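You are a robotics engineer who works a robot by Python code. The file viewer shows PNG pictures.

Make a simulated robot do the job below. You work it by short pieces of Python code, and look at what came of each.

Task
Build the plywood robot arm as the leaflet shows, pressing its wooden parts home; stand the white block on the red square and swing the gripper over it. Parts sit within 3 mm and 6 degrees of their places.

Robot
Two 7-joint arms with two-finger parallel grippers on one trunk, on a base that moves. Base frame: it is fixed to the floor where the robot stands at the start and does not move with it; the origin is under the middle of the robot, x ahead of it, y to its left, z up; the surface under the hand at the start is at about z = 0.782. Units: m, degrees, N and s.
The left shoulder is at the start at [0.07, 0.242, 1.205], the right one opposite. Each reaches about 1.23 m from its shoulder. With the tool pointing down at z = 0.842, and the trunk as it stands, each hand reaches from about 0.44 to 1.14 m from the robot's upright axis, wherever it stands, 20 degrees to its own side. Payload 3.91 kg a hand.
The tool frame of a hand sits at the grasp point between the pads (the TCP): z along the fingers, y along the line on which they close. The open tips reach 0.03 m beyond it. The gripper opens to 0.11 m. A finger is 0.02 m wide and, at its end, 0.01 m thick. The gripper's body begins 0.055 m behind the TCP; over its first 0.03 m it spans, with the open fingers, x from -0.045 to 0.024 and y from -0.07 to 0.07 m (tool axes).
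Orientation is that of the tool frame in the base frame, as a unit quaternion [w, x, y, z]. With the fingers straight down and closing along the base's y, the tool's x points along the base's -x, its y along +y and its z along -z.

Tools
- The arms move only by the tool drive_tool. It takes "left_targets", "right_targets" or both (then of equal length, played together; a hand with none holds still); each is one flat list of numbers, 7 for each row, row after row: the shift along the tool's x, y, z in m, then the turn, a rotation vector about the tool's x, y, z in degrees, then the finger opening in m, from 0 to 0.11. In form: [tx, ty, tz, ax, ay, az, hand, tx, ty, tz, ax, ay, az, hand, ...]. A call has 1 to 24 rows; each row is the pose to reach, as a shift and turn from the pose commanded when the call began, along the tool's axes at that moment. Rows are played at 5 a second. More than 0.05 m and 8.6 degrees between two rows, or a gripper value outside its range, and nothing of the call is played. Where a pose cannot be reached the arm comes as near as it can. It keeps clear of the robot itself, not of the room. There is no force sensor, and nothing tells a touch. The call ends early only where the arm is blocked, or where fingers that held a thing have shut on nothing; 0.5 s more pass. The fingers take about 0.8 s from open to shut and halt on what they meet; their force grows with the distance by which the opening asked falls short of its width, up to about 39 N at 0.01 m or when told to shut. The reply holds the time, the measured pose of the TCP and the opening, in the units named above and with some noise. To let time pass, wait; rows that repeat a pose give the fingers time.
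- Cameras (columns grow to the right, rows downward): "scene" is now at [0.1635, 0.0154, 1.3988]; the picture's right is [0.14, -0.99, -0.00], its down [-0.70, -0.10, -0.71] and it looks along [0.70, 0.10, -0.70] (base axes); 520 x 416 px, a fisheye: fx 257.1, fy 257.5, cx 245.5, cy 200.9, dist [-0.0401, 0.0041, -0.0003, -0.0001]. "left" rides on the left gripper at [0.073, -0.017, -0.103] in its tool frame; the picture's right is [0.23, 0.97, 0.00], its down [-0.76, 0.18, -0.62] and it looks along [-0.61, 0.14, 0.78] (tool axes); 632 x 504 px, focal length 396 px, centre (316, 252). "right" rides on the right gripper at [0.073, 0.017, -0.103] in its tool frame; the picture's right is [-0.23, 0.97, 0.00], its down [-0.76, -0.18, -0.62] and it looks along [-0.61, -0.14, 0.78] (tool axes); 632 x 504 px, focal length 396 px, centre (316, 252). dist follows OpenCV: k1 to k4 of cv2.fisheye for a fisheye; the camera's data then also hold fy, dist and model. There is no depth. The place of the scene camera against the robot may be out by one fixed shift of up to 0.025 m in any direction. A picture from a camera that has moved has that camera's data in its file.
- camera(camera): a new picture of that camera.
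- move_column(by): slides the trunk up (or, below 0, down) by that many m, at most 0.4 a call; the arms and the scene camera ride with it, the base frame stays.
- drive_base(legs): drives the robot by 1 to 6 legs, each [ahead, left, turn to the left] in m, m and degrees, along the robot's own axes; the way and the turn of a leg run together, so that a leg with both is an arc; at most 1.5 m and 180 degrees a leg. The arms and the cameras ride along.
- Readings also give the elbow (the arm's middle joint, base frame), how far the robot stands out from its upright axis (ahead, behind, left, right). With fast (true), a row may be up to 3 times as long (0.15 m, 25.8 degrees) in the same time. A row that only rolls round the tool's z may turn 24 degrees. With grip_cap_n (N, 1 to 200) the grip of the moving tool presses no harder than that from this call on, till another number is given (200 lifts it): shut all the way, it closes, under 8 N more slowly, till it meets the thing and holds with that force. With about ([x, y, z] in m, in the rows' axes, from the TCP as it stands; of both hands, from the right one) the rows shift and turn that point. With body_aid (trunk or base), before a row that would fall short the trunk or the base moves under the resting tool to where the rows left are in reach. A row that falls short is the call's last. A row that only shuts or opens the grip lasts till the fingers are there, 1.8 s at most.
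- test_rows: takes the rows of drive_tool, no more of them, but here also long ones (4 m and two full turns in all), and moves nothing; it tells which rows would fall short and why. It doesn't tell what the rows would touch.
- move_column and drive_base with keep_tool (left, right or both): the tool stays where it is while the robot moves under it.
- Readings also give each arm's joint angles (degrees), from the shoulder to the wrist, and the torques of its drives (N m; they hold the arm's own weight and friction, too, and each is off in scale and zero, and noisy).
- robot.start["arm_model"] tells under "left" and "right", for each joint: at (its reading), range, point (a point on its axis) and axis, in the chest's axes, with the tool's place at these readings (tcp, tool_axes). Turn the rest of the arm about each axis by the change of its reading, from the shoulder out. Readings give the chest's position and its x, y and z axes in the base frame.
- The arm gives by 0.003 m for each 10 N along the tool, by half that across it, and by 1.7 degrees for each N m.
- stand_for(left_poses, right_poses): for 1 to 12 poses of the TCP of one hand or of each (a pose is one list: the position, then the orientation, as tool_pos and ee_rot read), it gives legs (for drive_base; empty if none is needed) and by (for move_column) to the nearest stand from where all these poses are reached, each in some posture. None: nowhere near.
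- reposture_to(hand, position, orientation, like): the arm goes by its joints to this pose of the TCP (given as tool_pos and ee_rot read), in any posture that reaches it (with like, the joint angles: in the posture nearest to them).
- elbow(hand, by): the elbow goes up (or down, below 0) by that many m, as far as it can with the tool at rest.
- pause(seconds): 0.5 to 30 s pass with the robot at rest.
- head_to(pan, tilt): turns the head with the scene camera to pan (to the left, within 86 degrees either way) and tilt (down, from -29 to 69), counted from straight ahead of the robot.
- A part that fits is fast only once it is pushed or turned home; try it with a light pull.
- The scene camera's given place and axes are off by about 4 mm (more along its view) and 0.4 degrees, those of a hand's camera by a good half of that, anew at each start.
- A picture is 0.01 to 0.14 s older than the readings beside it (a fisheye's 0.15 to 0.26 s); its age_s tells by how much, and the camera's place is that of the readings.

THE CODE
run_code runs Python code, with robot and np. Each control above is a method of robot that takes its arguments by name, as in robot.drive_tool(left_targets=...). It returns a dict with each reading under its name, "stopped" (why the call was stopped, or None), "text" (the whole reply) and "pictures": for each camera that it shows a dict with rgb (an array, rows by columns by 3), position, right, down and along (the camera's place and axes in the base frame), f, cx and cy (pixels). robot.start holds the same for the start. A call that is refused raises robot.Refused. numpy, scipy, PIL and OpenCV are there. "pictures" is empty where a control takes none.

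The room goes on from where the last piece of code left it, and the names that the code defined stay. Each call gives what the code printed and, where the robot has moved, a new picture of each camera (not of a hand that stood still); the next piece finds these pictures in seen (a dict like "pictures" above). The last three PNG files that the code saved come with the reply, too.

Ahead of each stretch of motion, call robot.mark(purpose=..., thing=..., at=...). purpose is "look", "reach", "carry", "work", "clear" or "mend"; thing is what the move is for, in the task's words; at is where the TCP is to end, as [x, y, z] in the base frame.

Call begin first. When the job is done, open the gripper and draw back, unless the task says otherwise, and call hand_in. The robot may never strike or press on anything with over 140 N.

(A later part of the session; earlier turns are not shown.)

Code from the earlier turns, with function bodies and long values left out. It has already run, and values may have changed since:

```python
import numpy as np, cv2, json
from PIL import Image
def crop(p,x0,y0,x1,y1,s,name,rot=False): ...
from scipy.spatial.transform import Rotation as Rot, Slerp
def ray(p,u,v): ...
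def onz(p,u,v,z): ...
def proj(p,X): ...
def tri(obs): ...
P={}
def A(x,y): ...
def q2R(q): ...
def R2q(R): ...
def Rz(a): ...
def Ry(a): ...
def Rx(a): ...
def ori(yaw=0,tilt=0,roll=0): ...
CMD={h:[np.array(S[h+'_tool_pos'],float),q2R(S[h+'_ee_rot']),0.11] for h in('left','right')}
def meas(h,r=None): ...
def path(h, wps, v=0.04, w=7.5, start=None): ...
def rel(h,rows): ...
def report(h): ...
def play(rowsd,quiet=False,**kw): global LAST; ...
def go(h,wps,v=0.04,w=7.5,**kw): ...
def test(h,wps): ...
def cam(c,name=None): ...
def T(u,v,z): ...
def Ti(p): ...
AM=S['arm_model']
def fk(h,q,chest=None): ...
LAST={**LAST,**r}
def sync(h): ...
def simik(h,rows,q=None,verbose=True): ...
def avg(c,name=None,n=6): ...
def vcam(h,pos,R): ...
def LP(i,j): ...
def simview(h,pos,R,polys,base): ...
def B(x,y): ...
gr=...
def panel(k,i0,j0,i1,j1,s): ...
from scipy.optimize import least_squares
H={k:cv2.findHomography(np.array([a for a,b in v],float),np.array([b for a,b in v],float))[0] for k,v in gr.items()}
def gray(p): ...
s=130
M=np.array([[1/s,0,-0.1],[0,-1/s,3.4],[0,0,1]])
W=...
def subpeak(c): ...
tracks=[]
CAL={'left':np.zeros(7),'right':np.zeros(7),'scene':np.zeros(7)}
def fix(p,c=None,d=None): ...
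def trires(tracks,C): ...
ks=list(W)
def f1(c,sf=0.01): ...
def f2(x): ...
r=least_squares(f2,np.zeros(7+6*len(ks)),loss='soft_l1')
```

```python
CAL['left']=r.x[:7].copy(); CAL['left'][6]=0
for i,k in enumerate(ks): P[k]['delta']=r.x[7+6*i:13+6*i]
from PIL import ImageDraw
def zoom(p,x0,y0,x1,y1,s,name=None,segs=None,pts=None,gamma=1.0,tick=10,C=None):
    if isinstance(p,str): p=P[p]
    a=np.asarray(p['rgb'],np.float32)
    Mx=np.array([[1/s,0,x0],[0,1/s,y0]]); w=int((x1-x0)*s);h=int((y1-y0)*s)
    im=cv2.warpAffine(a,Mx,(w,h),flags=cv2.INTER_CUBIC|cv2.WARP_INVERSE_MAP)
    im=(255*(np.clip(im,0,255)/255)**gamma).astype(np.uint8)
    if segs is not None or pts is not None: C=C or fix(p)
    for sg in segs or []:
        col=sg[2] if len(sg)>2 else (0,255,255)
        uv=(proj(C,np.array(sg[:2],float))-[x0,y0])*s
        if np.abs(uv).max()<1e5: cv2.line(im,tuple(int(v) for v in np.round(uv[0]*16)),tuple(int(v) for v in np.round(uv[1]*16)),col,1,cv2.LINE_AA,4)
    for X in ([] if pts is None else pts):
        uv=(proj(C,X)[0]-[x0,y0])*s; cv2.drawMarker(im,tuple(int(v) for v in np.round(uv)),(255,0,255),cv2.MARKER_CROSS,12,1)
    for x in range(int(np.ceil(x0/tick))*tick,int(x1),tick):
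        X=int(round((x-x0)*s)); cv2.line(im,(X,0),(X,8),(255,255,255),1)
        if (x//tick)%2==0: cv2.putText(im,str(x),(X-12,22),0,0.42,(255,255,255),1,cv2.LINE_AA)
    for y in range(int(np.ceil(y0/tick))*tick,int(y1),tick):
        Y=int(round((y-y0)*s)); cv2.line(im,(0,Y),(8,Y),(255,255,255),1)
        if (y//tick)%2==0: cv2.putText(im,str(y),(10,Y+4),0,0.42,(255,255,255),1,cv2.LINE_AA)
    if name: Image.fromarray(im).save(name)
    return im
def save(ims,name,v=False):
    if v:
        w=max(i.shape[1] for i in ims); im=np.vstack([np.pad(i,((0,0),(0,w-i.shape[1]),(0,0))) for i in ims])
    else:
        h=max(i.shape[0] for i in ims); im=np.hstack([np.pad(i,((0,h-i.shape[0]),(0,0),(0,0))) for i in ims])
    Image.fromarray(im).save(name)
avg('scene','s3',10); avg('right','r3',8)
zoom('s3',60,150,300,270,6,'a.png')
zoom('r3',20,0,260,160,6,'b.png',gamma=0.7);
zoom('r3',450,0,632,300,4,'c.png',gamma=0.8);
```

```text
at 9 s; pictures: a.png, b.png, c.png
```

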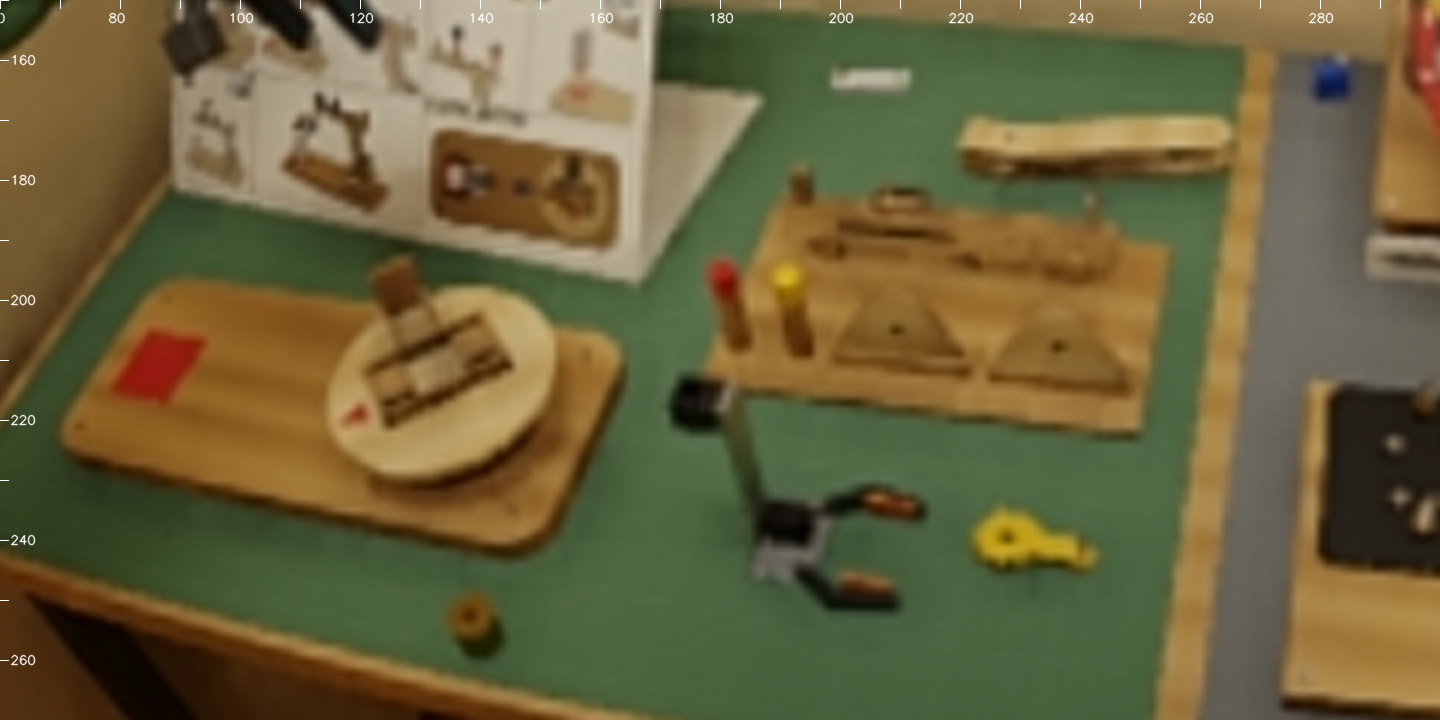

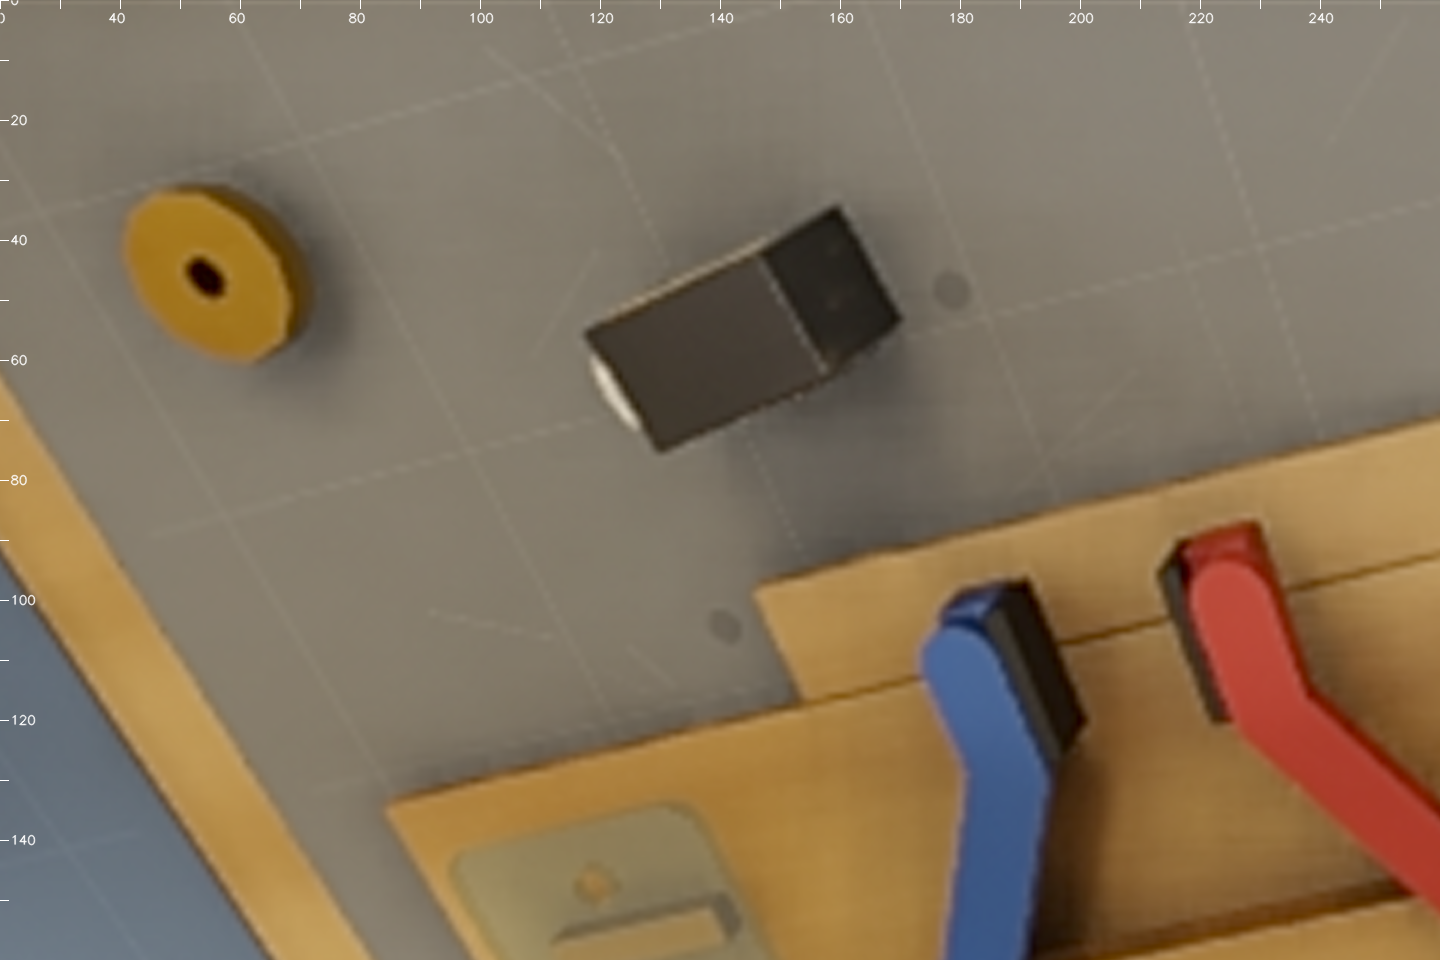

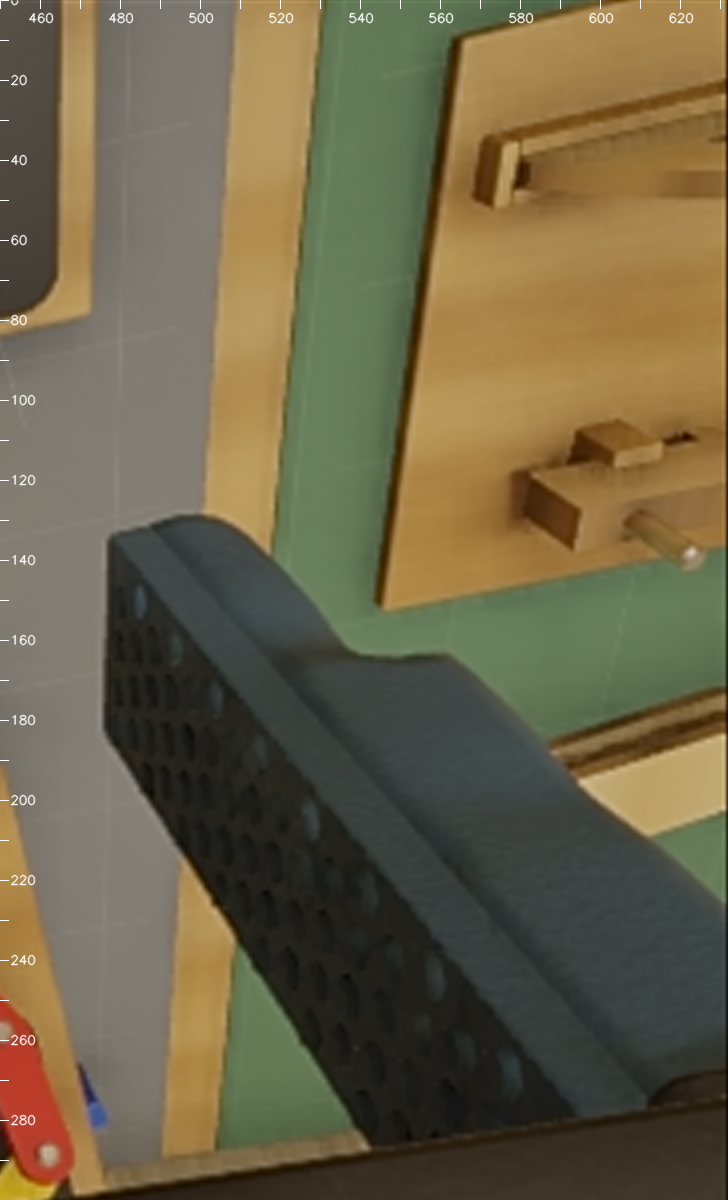

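```python
def F(k): return fix(P[k])
def trik(*obs): 
    X,r=tri([(F(k),u,v) for k,u,v in obs]); return X,np.array(r).tolist()
print('rack BR top',trik(('r3',547,152.5),('s3',254.6,191),('s0',264,172.5)))
print('claw board corner',trik(('r3',473,78),('r0',431,203)))
print('claw board corner2',trik(('r3',356,105),('r0',346,239)))
print('gear',trik(('r3',54,46),('s3',396.5,254.5)))
print('rack BL',trik(('l0',194,145),('l2',238,99)),trik(('s3',189.5,183),('s0',199.7,178)))
print('leaf BR',trik(('l0',259,42),('l2',341,17)),trik(('s3',166,197.3),('s0',182,194)))
c=F('r3')
for uv in[(117.5,55),(130,75.3),(157.7,62.5),(146.2,42)]: print('servo top',onz(c,*uv,0.822))
for uv in[(159.6,34),(170.3,53)]: print('servo bot',onz(c,*uv,0.782))
c=F('s3')
for uv in[(120.5,211.5),(124.5,221),(145.5,211),(140.5,202)]: print('frame',onz(c,*uv,0.83))
for uv in[(146.2,215.3),(153.5,222.8),(171.7,207.3),(164,200.8)]: print('frame s0',onz(F('s0'),*uv,0.83))
print('red',onz(c,86.5,211,0.795),onz(F('s0'),99.7,225.7,0.795))
print('plates',onz(c,210,211,0.8),onz(c,236,214,0.8))
print('grip top',trik(('s3',177,216),('s0',214.5,203)))
```

```text
rack BR top (array([0.9559, 0.0601, 0.7787]), [[-6.0, -5.8], [-0.1, -1.1], [-1.2, -1.1]])
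claw board corner (array([ 0.8763, -0.058 ,  0.8087]), [[-0.6, -0.4], [0.5, 0.2]])
claw board corner2 (array([ 0.9127, -0.1719,  0.8012]), [[-0.5, -0.3], [0.5, 0.1]])
gear (array([ 0.8801, -0.4894,  0.7714]), [[3.2, -0.7], [0.9, -0.2]])
rack BL (array([0.8853, 0.2966, 0.8012]), [[-0.2, -0.5], [-0.0, 0.6]]) (array([0.8899, 0.2985, 0.7758]), [[0.1, 0.6], [-0.2, -0.6]])
leaf BR (array([0.7989, 0.3381, 0.7907]), [[0.0, 0.0], [0.0, -0.0]]) (array([0.7896, 0.3374, 0.7762]), [[-0.0, -0.0], [0.0, 0.0]])
servo top [ 0.8736 -0.4057  0.822 ]
servo top [ 0.8914 -0.398   0.822 ]
servo top [ 0.878  -0.3688  0.822 ]
servo top [ 0.8607 -0.3762  0.822 ]
servo bot [ 0.8608 -0.3762  0.782 ]
servo bot [ 0.8779 -0.3683  0.782 ]
frame [0.6249 0.3999 0.83  ]
frame [0.6004 0.3556 0.83  ]
frame [0.6675 0.3167 0.83  ]
frame [0.6918 0.3617 0.83  ]
frame s0 [0.6254 0.3975 0.83  ]
frame s0 [0.6002 0.3605 0.83  ]
frame s0 [0.6718 0.3241 0.83  ]
frame s0 [0.6961 0.3609 0.83  ]
red [0.5771 0.579  0.795 ] [0.5775 0.5821 0.795 ]
plates [0.7817 0.1414 0.8   ] [0.8054 0.0596 0.8   ]
grip top (array([0.6701, 0.1787, 0.8709]), [[-0.0, -0.2], [0.1, 0.2]])
at 9 s; pictures: none, as the robot has not moved
```

```python
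TT=np.array([0.648,0.36,0.83]); 
wr_=[([0.876,-0.387,0.90],ori(114),0.05),([0.876,-0.387,0.835],None,None),([0.876,-0.387,0.95],None,None),([0.668,0.397,0.96],ori(61),None),([0.668,0.397,0.88],None,None)]
q=None;st=CMD['right']
for w_ in wr_:
    rows=path('right',[w_],start=st); o=simik('right',rows,q); q=o[-1][0]; st=rows[-1]
test('right',wr_)
def box(c,R,size,col=(0,255,255)):
    c=np.array(c,float); h=np.array(size,float)/2; sg=[]
    for ax in range(3):
        o=[i for i in range(3) if i!=ax]
        for s1 in(-1,1):
            for s2 in(-1,1):
                a=np.zeros(3);a[o[0]]=s1*h[o[0]];a[o[1]]=s2*h[o[1]];b=a.copy();a[ax]=-h[ax];b[ax]=h[ax]
                sg.append((c+R@a,c+R@b,col))
    return sg
polys=[[s_[0],s_[1]] for s_ in box(TT,Rz(61),[0.046,0.08,0.012])+box(TT+Rz(61)@[0.042,0,0.015],Rz(61),[0.04,0.028,0.04])]
wl=[([0.665,0.41,0.935],ori(5,8),0.06),([0.705,0.315,0.935],ori(28,8),0.06),([0.7817,0.1414,0.94],ori(106,0),0.03)]
ims=[simview('left',w_[0],w_[1],polys,'l5') for w_ in wl[:2]]
save(ims,'a.png')
q=None;st=CMD['left']
for w_ in wl+[([0.7817,0.1414,0.87],None,None),([0.655,0.373,0.9],ori(61),None)]:
    rows=path('left',[w_],start=st); o=simik('left',rows,q); q=o[-1][0]; st=rows[-1]
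```

```text
right end q [  87.   65. -100.  121.  -97.   80.  139.] elbow(T) [ 0.4228 -1.0109  1.1861] max elbow v -0.9060398348895721 min elbow z 1.135480981761902 max err 0.17214094616372053
right end q [  83.   64. -102.  119. -102.   75.  140.] elbow(T) [ 0.431  -1.0048  1.1639] max elbow v -1.0048418634983873 min elbow z 1.1638519684288011 max err 1.3550616650661246e-06
right end q [ 90.  66. -98. 122. -94.  84. 139.] elbow(T) [ 0.4183 -1.0138  1.2026] max elbow v -1.0087529256138232 min elbow z 1.1772075196756346 max err 2.367023211599924e-06
right end q [  43.  -18.  -50.   86. -164.  115.  172.] elbow(T) [ 0.5202 -0.3398  0.852 ] max elbow v -0.33977283871234626 min elbow z 0.8236527595759254 max err 0.19982354562654206
right end q [  39.  -18.  -50.   83. -164.  115.  172.] elbow(T) [ 0.4964 -0.3398  0.8291] max elbow v -0.3397888096952049 min elbow z 0.8291430282531589 max err 0.19193429235708404
right hand would fall short: row 1, 2, 3, 4, 5 (row 1: joint 7 at its end (1 is at the shoulder); short by 0.124 m and 43.0 degrees; no clear posture reaches the last pose from here; it does with the base 0.1 m ahead and 0.0 to the left; it does with the tool turned by [14.0, 4.0, 0.0] degrees about the base axes; with body_aid the robot looks for a place from which the rows are in reach)
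left end q [ 38.  73. -39. 115.  75. -89.  23.] elbow(T) [0.2859 0.4599 1.0832] max elbow v 0.4598837771287027 min elbow z 1.0813694788799173 max err 2.0269908426010515e-06
left end q [ 42.  62. -41. 118.  68. -99.  55.] elbow(T) [0.3585 0.4164 1.0218] max elbow v 0.4514823572408847 min elbow z 1.0218357303296643 max err 2.209579335174726e-06
left end q [  49.   40.  -45.  114.   66. -115.  146.] elbow(T) [0.4963 0.2784 0.9413] max elbow v 0.4052053259670012 min elbow z 0.9413316346450874 max err 6.466126104991324e-07
left end q [  45.   41.  -47.  113.   62. -109.  144.] elbow(T) [0.4733 0.2817 0.9179] max elbow v 0.28173721604149543 min elbow z 0.9178982337811454 max err 1.4379061830714103e-06
left end q [ 39.  70. -42. 115.  75. -96.  82.] elbow(T) [0.3067 0.4472 1.057 ] max elbow v 0.4472184027669515 min elbow z 0.9335891631709073 max err 3.164717673616958e-06
at 9 s; pictures: scene, a.png
```

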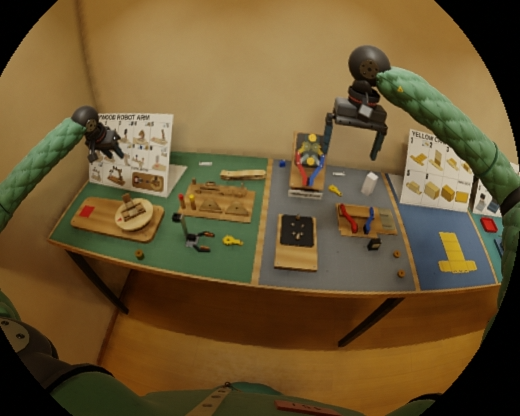

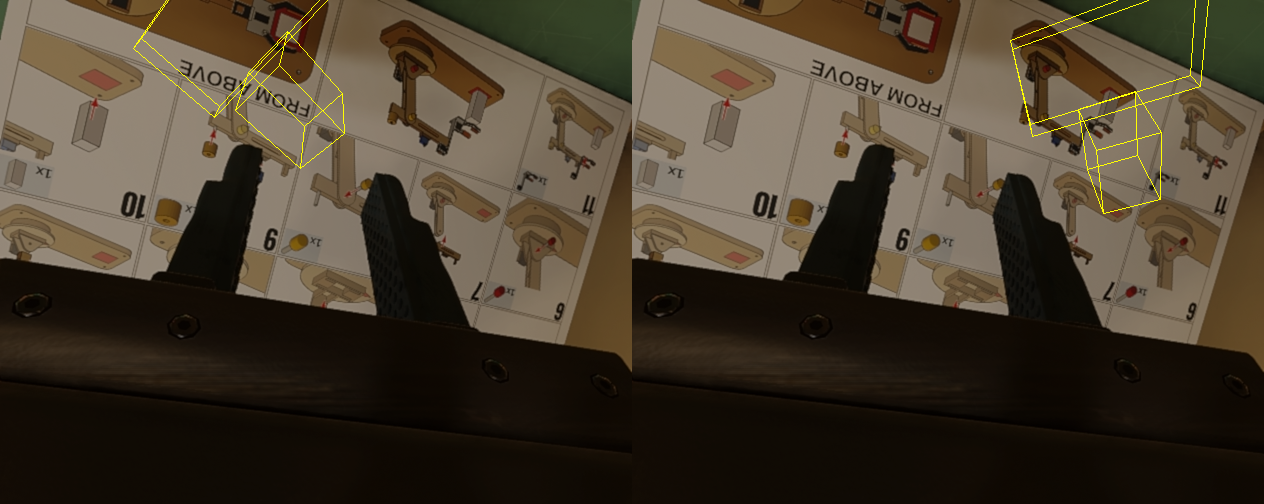

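```python
def ikq(h,p,R,q,chest,iters=60,bias=True):
    q=np.array(q,float); rng=np.array(AM[h]['range'])
    for it in range(iters):
        t,Rt,pts,axs=fk(h,q,chest)
        e=np.r_[p-t,0.3*Rot.from_matrix(R@Rt.T).as_rotvec()]
        if np.linalg.norm(e)<2e-4: break
        e=e*min(1,0.06/np.linalg.norm(e))
        J=np.r_[np.cross(axs,t-pts).T,0.3*axs.T]
        dq=np.degrees(J.T@np.linalg.solve(J@J.T+1e-4*np.eye(6),e))
        lim=((q+dq<rng[:,0]+4)&(dq<0))|((q+dq>rng[:,1]-4)&(dq>0))
        if lim.any():
            J[:,lim]=0; dq=np.degrees(J.T@np.linalg.solve(J@J.T+1e-4*np.eye(6),e))
        q=np.clip(q+dq,rng[:,0],rng[:,1])
    return q,Ti(pts[3]),np.linalg.norm(e)
def chestat(u,v,hd,dz): return (T(u,v,1.204+dz)+Rz(hd)@[0.02,0,-0.008],Rz(hd)@Ry(0.55))
RP=[('servo',[0.876,-0.387,0.835],ori(-66)),('via',[0.82,0,0.95],ori(-90)),('pocket',[0.668,0.397,0.93],ori(-119)),('blue',[1.14,0.02,0.83],ori(-74)),('blueP',[0.56,0.41,1.08],ori(-29)),('tenon',[0.511,0.436,1.08],ori(-29)),('via',[0.82,0,0.95],ori(-50)),('block',[1.09,-0.42,0.87],ori(-60)),('via',[0.82,0,0.95],ori(-50)),('red',[0.577,0.58,0.89],ori(-74))]
LPs=[('plate',[0.782,0.141,0.87],ori(106)),('plate2',[0.805,0.06,0.87],ori(106)),('slot',[0.655,0.373,0.9],ori(151)),('via',[0.7,0.2,0.9],ori(20)),('plate',[0.782,0.141,0.87],ori(-74)),('slot',[0.655,0.373,0.9],ori(-29)),('upper',[0.9,0.17,0.84],ori(-74)),('upperP',[0.59,0.39,1.06],ori(-29)),('weight',[0.545,0.263,0.82],ori(-29)),('weightP',[0.66,0.355,1.08],ori(-29)),('tenon',[0.511,0.436,1.08],ori(-29))]
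for stn in[(0.09,-0.29,45,0.15),(0.12,-0.29,50,0.25)]:
    print(stn); ch=chestat(*stn)
    for h,L in(('right',RP),('left',LPs)):
        q=LAST[h+'_joint angles']
        for n,p,R in L:
            q,el,e=ikq(h,np.array(p),R,q,ch); print('  ',h,n,np.round(q),np.round(el,2),round(e,3))
```

```text
(0.09, -0.29, 45, 0.15)
   right servo [  48.   94.  -92.  121. -114.   51.  -34.] [ 0.53 -0.94  1.35] 0.0
   right via [  62.   59.  -80.  118. -110.   84.   14.] [ 0.73 -0.72  1.21] 0.0
   right pocket [  66.   13.  -80.   80. -114.   90.   49.] [ 0.75 -0.31  1.13] 0.0
   right blue [  63.   49.  -80.   68. -103.   73.  -41.] [ 0.76 -0.64  1.17] 0.0
   right blueP [  78.    9.  -83.   88. -102.   95.  -28.] [ 0.76 -0.25  1.24] 0.0
   right tenon [  78.    4.  -83.   85. -103.   95.  -26.] [ 0.74 -0.21  1.24] 0.0
   right via [  65.   59.  -84.  118. -109.   82.  -26.] [ 0.74 -0.72  1.22] 0.0
   right block [ 56.  90. -88.  96. -94.  58. -68.] [ 0.56 -0.92  1.33] 0.0
   right via [  64.   59.  -84.  118. -109.   83.  -26.] [ 0.74 -0.72  1.22] 0.0
   right red [  69.  -14.  -83.   40. -113.   82.   -7.] [ 0.62 -0.09  1.16] 0.0
   left plate [  40.    4.  -56.   88.   36. -106.  120.] [0.36 0.14 0.95] 0.0
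   left plate2 [  39.   -1.  -59.   86.   34. -107.  124.] [0.38 0.09 0.94] 0.0
   left slot [  36.   18.  -37.   93.   36. -111.  146.] [0.26 0.24 0.94] 0.0
   left via [  50.   20.  -68.   99.   54. -100.   43.] [0.33 0.29 1.02] 0.0
   left plate [ 62.  12. -85.  88.  62. -88. -44.] [0.42 0.25 1.09] 0.0
   left slot [ 59.  32. -74.  93.  64. -89. -16.] [0.28 0.39 1.11] 0.0
   left upper [ 63.   0. -84.  63.  64. -83. -56.] [0.49 0.16 1.11] 0.0
   left upperP [ 66.  41. -69. 106.  74. -99. -14.] [0.24 0.44 1.18] 0.0
   left weight [ 50.  39. -79. 109.  56. -86.  -5.] [0.2  0.4  1.07] 0.0
   left weightP [  68.   33.  -69.  101.   73. -101.  -11.] [0.31 0.4  1.18] 0.0
   left tenon [ 65.  50. -66. 110.  76. -99. -18.] [0.16 0.47 1.2 ] 0.0
(0.12, -0.29, 50, 0.25)
   right servo [  40.   92. -100.  116. -125.   39.  -23.] [ 0.63 -0.9   1.43] 0.0
   right via [  56.   63.  -86.  118. -117.   74.   18.] [ 0.77 -0.71  1.29] 0.0
   right pocket [  60.   18.  -82.   81. -118.   84.   51.] [ 0.77 -0.3   1.19] 0.0
   right blue [  56.   53.  -83.   69. -102.   64.  -38.] [ 0.79 -0.62  1.25] 0.0
   right blueP [  72.   14.  -86.   91. -107.   90.  -24.] [ 0.79 -0.24  1.28] 0.0
   right tenon [  72.    8.  -87.   88. -108.   90.  -22.] [ 0.77 -0.2   1.28] 0.0
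   right via [  59.   63.  -90.  118. -116.   73.  -21.] [ 0.78 -0.7   1.3 ] 0.0
   right block [ 50.  91. -96.  94. -93.  43. -66.] [ 0.64 -0.89  1.42] 0.0
   right via [  59.   63.  -89.  118. -116.   73.  -21.] [ 0.78 -0.7   1.3 ] 0.0
   right red [  63.   -9.  -84.   40. -115.   77.   -4.] [ 0.64 -0.08  1.21] 0.0
   left plate [  34.    0.  -58.   82.   29. -100.  115.] [0.33 0.11 1.01] 0.0
   left plate2 [  33.   -5.  -61.   80.   26. -100.  119.] [0.35 0.06 1.  ] 0.0
   left slot [  30.   12.  -38.   88.   28. -104.  139.] [0.24 0.19 1.  ] 0.0
   left via [ 44.  16. -72.  94.  47. -94.  39.] [0.3  0.26 1.08] 0.0
   left plate [ 57.   7. -90.  82.  58. -82. -47.] [0.41 0.23 1.15] 0.0
   left slot [ 55.  27. -79.  88.  60. -83. -19.] [0.28 0.36 1.17] 0.0
   left upper [ 58.  -6. -88.  55.  61. -76. -60.] [0.48 0.13 1.17] 0.0
   left upperP [ 61.  37. -74. 104.  68. -93. -16.] [0.22 0.42 1.24] 0.0
   left weight [ 46.  33. -84. 102.  50. -80.  -9.] [0.19 0.37 1.12] 0.0
   left weightP [ 63.  29. -74.  99.  67. -95. -13.] [0.29 0.39 1.24] 0.0
   left tenon [ 61.  46. -72. 108.  70. -93. -20.] [0.15 0.45 1.26] 0.0
at 9 s; pictures: none, as the robot has not moved
```

```python
def worst_elbow(p,R):
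    a=fk('left',LAST['left_joint angles']); sh=Ti(a[2][1]); L1=np.linalg.norm(a[2][3]-a[2][1]); L2=np.linalg.norm(a[2][5]-a[2][3])
    w=Ti(np.array(p)-0.19*R[:,2]); d=np.linalg.norm(w-sh); n=(w-sh)/d; x=(d*d+L1*L1-L2*L2)/(2*d); r=np.sqrt(max(L1*L1-x*x,0))
    return sh[1]+n[1]*x+r*np.sqrt(1-n[1]**2)
print(worst_elbow(*CMD['left'][:2]))
wl=[([0.665,0.405,0.93],ori(10,0),0.09),([0.685,0.325,0.925],ori(-5,0),0.09),([0.74,0.215,0.95],ori(-40,0),0.06),([0.7817,0.1414,0.93],ori(-74,0),0.03)]
polys2=polys+[[s_[0],s_[1]] for s_ in box([0.84,0.155,0.80],Rz(16),[0.15,0.245,0.0])+box([0.7817,0.1414,0.825],Rz(16),[0.005,0.07,0.05])]
ims=[simview('left',w_[0],w_[1],polys2,'l3' if w_[2]>0.07 else 'l5') for w_ in wl]
save([np.hstack(ims[:2]),np.hstack(ims[2:])],'a.png',True)
print([round(worst_elbow(w_[0],w_[1]),3) for w_ in wl])
test('left',wl)
test('right',[([0.87,-0.33,0.98],ori(-35),0.08),([0.876,-0.387,0.89],ori(-66.3),0.05),([0.876,-0.387,0.835],None,None)]);
```

```text
0.46760530959714186
[np.float64(0.461), np.float64(0.444), np.float64(0.393), np.float64(0.341)]
every row is in reach
every row is in reach
at 9 s; pictures: scene, a.png
```

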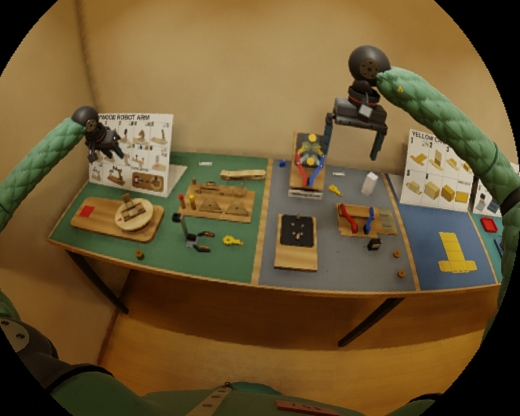

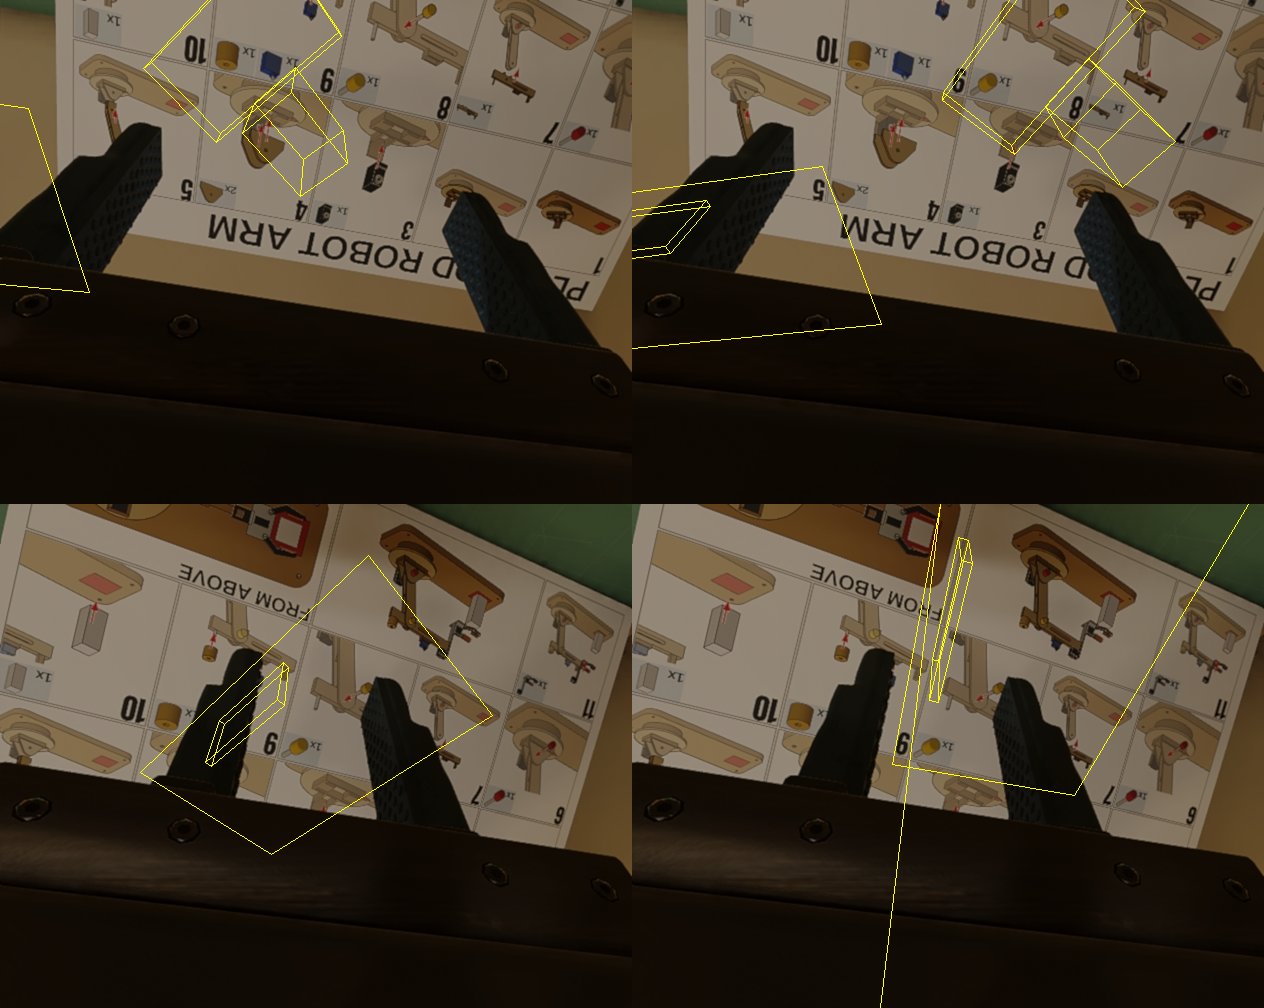

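```python
def both(wl,wr,v=0.04,w=7.5,**kw):
    # single waypoint each, stretched to equal length
    n=max(len(path('left',[wl],v,w)),len(path('right',[wr],v,w)))
    return play({'left':seg('left',wl,n),'right':seg('right',wr,n)},**kw)
def seg(h,wp,n,start=None):
    p,R,g=start or CMD[h]
    p1=p if wp[0] is None else np.array(wp[0],float); R1=R if wp[1] is None else wp[1]; g1=g if wp[2] is None else wp[2]
    rv=Rot.from_matrix(R.T@R1).as_rotvec()
    return [(p+(p1-p)*s,R@Rot.from_rotvec(rv*s).as_matrix(),g+(g1-g)*s) for s in np.arange(1,n+1)/n]
def snap(h,name,n=6):
    p=avg(h,name,n)
    if h!='scene': p['meas']=meas(h); p['grip']=LAST[h+'_grip_width']
    return p
robot.mark(purpose='reach',thing='black servo',at=[0.876,-0.387,0.835])
both(([0.645,0.40,0.93],ori(10,0),0.09),([0.87,-0.33,0.98],ori(-35),0.08)); print(Ti(LAST['left_elbow']))
snap('left','l6');snap('right','r4')
both(([0.658,0.315,0.925],ori(5,0),0.09),([0.876,-0.387,0.885],ori(-66.3),0.05)); print(Ti(LAST['left_elbow']))
snap('left','l7');snap('right','r5')
zoom('l6',60,0,440,260,4,'a.png');zoom('l7',240,0,620,260,4,'b.png');
```

```text
left pos [0.6458 0.3996 0.9324] err mm [ 0.8 -0.4  2.4] rot err [-0.01  0.11 -0.02] grip 0.0902 
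   q [39.4, 72.5, -39.7, 114.7, 78.0, -96.3, 28.5] tau [36.44, 34.39, 18.74, 4.54, 0.03, 0.03, 0.17] t 11.7
right pos [ 0.8661 -0.3302  0.9812] err mm [-3.9 -0.2  1.2] rot err [-0.36 -0.01  0.09] grip 0.0804 
   q [76.8, 59.3, -77.9, 122.0, -95.8, 94.2, -66.8] tau [37.93, 0.01, 16.52, 5.3, -0.12, -0.35, 0.69] t 11.7
[0.2949 0.453  1.0802]
left pos [0.6557 0.314  0.9259] err mm [-2.3 -1.   0.9] rot err [-0.11 -0.    0.16] grip 0.0902 
   q [40.8, 66.7, -41.6, 120.3, 75.3, -99.8, 32.9] tau [39.01, 32.08, 17.74, 4.96, 0.08, 0.16, 0.3] t 13.8
right pos [ 0.873  -0.3873  0.8881] err mm [-3.  -0.3  3.1] rot err [ 0.19 -0.13  0.29] grip 0.05 
   q [69.7, 64.7, -80.7, 120.9, -102.5, 86.3, -41.5] tau [35.07, 3.76, 16.42, 7.23, -0.38, -0.27, 0.68] t 13.8
[0.3285 0.4361 1.0466]
at 14 s; pictures: scene, right, left, a.png, b.png
```

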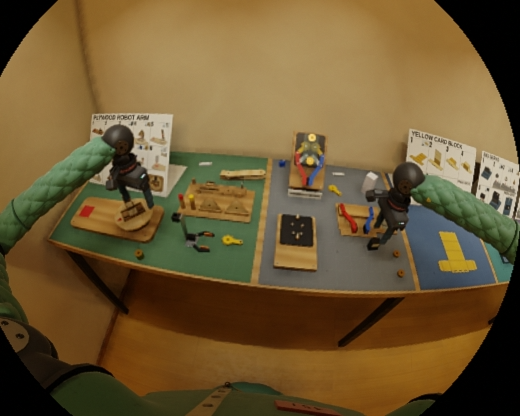

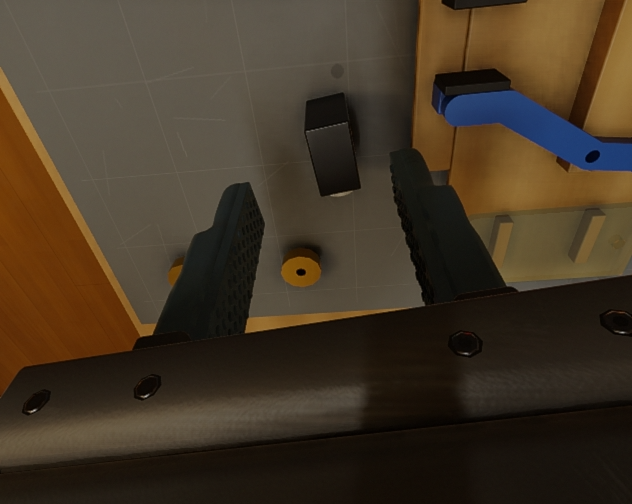

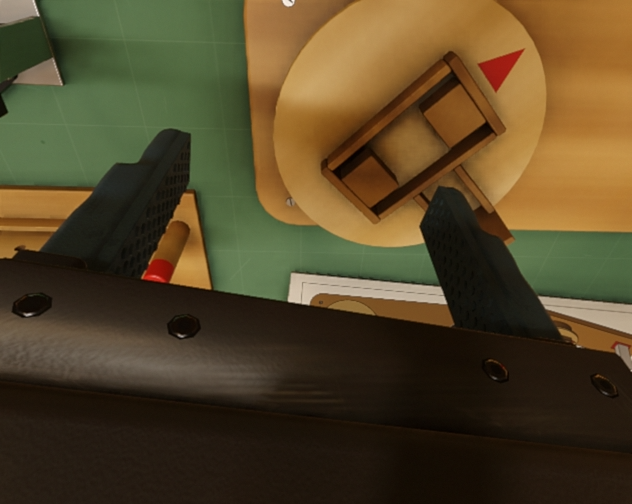

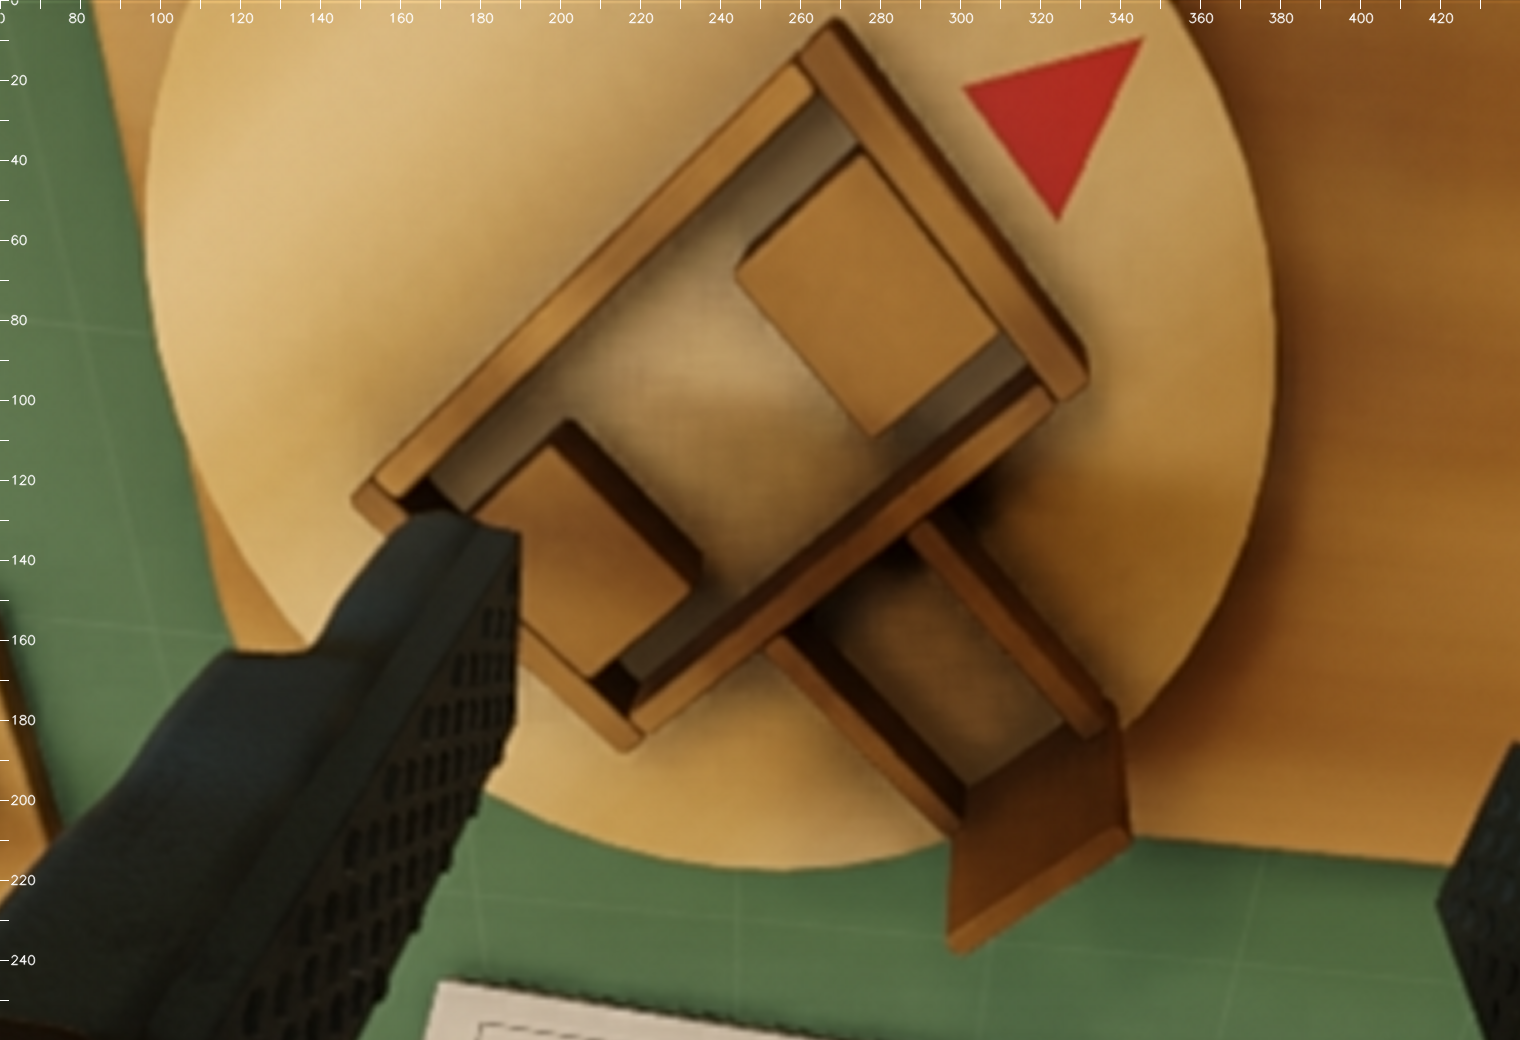

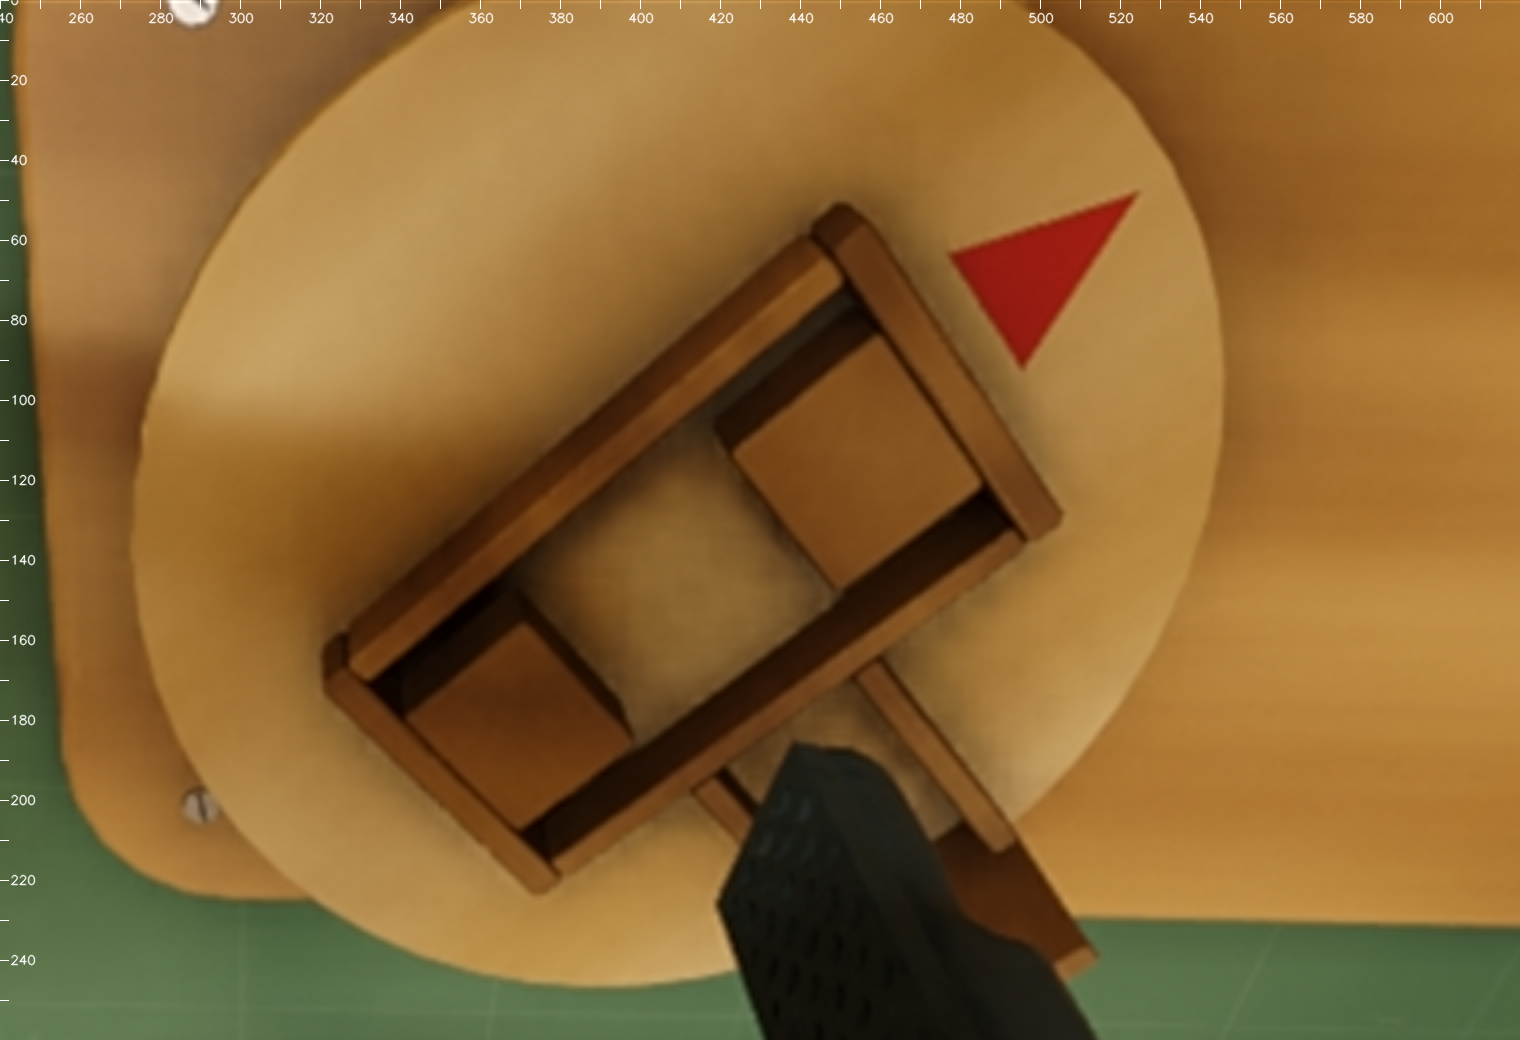

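```python
def Z(k,x0,y0,s): return lambda x,y:(k,x0+x/s,y0+y/s)
a6=Z('l6',60,0,4);a7=Z('l7',240,0,4)
pairs=dict(tip=((1144,37),(1140,191)),b1=((962,88),(948,255)),b2=((1058,222),(1023,371)),f1=((862,152),(876,335)),f2=((733,274),(732,453)),f3=((873,439),(841,595)),f4=((1001,330),(984,486)),r1=((552,443),(524,621)),r2=((692,588),(635,738)),r3=((589,679),(521,830)),o2=((1090,378),(1065,517)),o3=((625,754),(539,897)),o4=((349,498),(321,685)),s1=((817,92),(845,280)),s2=((401,498),(367,681)),s3=((1040,383),(1014,528)),s4=((628,719),(547,859)),p1=((762,651),(691,791)),p2=((781,635),(711,776)),p3=((905,535),(855,677)),p4=((925,518),(878,659)),w=((1135,843),(1099,957)))
XX={n:trik(a6(*a),a7(*b)) for n,(a,b) in pairs.items()}
c0=np.mean([XX[n][0] for n in('f2','f3','r1','r2')],0); d=XX['s1'][0]-XX['s2'][0]+XX['s3'][0]-XX['s4'][0]; hd=np.degrees(np.arctan2(d[1],d[0])); print(c0,hd)
for n,(X,r_) in XX.items(): print(n,np.round(Rz(hd).T@(X-c0)*1000,1),r_)
save([zoom('r5',280,70,390,210,7,gamma=0.6),zoom('r4',120,60,340,300,4,gamma=0.6)],'a.png')
save([zoom('r5',150,160,290,350,5,gamma=0.5),zoom('r5',370,130,520,320,5,gamma=0.5)],'b.png')
zoom('r4',0,0,632,380,2,'c.png');
```

```text
[0.6517 0.3607 0.8446] 151.52400377671367
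tip [ 64.9  -0.2 -11.2] [[-0.1, 0.5], [0.2, -0.4]]
b1 [ 46.    8.5 -11.9] [[-0.2, 0.6], [0.2, -0.6]]
b2 [ 46.   -9.  -11.2] [[-0.2, 0.7], [0.3, -0.7]]
f1 [34.8 11.6 -0.5] [[-0.3, 1.1], [0.4, -1.0]]
f2 [15.4 11.7  0.1] [[-0.1, 0.5], [0.1, -0.5]]
f3 [ 15.4 -11.9   0.8] [[-0.2, 0.8], [0.2, -0.8]]
f4 [ 35.  -12.    0.2] [[-0.3, 1.0], [0.4, -0.9]]
r1 [-15.4  11.7  -0.4] [[-0.1, 0.6], [0.1, -0.6]]
r2 [-15.4 -11.6  -0.5] [[-0.0, 0.0], [0.0, -0.0]]
r3 [-34.9 -11.8   0.4] [[-0.0, 0.2], [0.0, -0.2]]
o2 [ 40.  -22.6  -0.2] [[-0.1, 0.3], [0.1, -0.2]]
o3 [-40.2 -22.7  -0.5] [[-0.1, 0.4], [0.1, -0.4]]
o4 [-39.9  22.9  -0.1] [[-0.1, 0.5], [0.1, -0.4]]
s1 [35.1 18.9 -0.4] [[-0.1, 0.5], [0.2, -0.5]]
s2 [-35.5  18.9  -1.2] [[-0.1, 0.5], [0.1, -0.5]]
s3 [ 35.  -19.4  -0. ] [[-0.2, 0.5], [0.2, -0.5]]
s4 [-36.1 -19.4  -1.5] [[0.1, -0.3], [-0.1, 0.3]]
p1 [-14.7 -23.5  -0.8] [[-0.0, 0.1], [0.0, -0.1]]
p2 [-11.4 -23.6  -1.1] [[-0.1, 0.3], [0.1, -0.3]]
p3 [ 10.6 -23.2   0.4] [[-0.1, 0.4], [0.1, -0.4]]
p4 [ 14.  -23.1   0.3] [[-0.1, 0.3], [0.1, -0.3]]
w [ 13.8 -65.3  22.6] [[-0.0, 0.0], [0.0, -0.0]]
at 14 s; pictures: a.png, b.png, c.png
```

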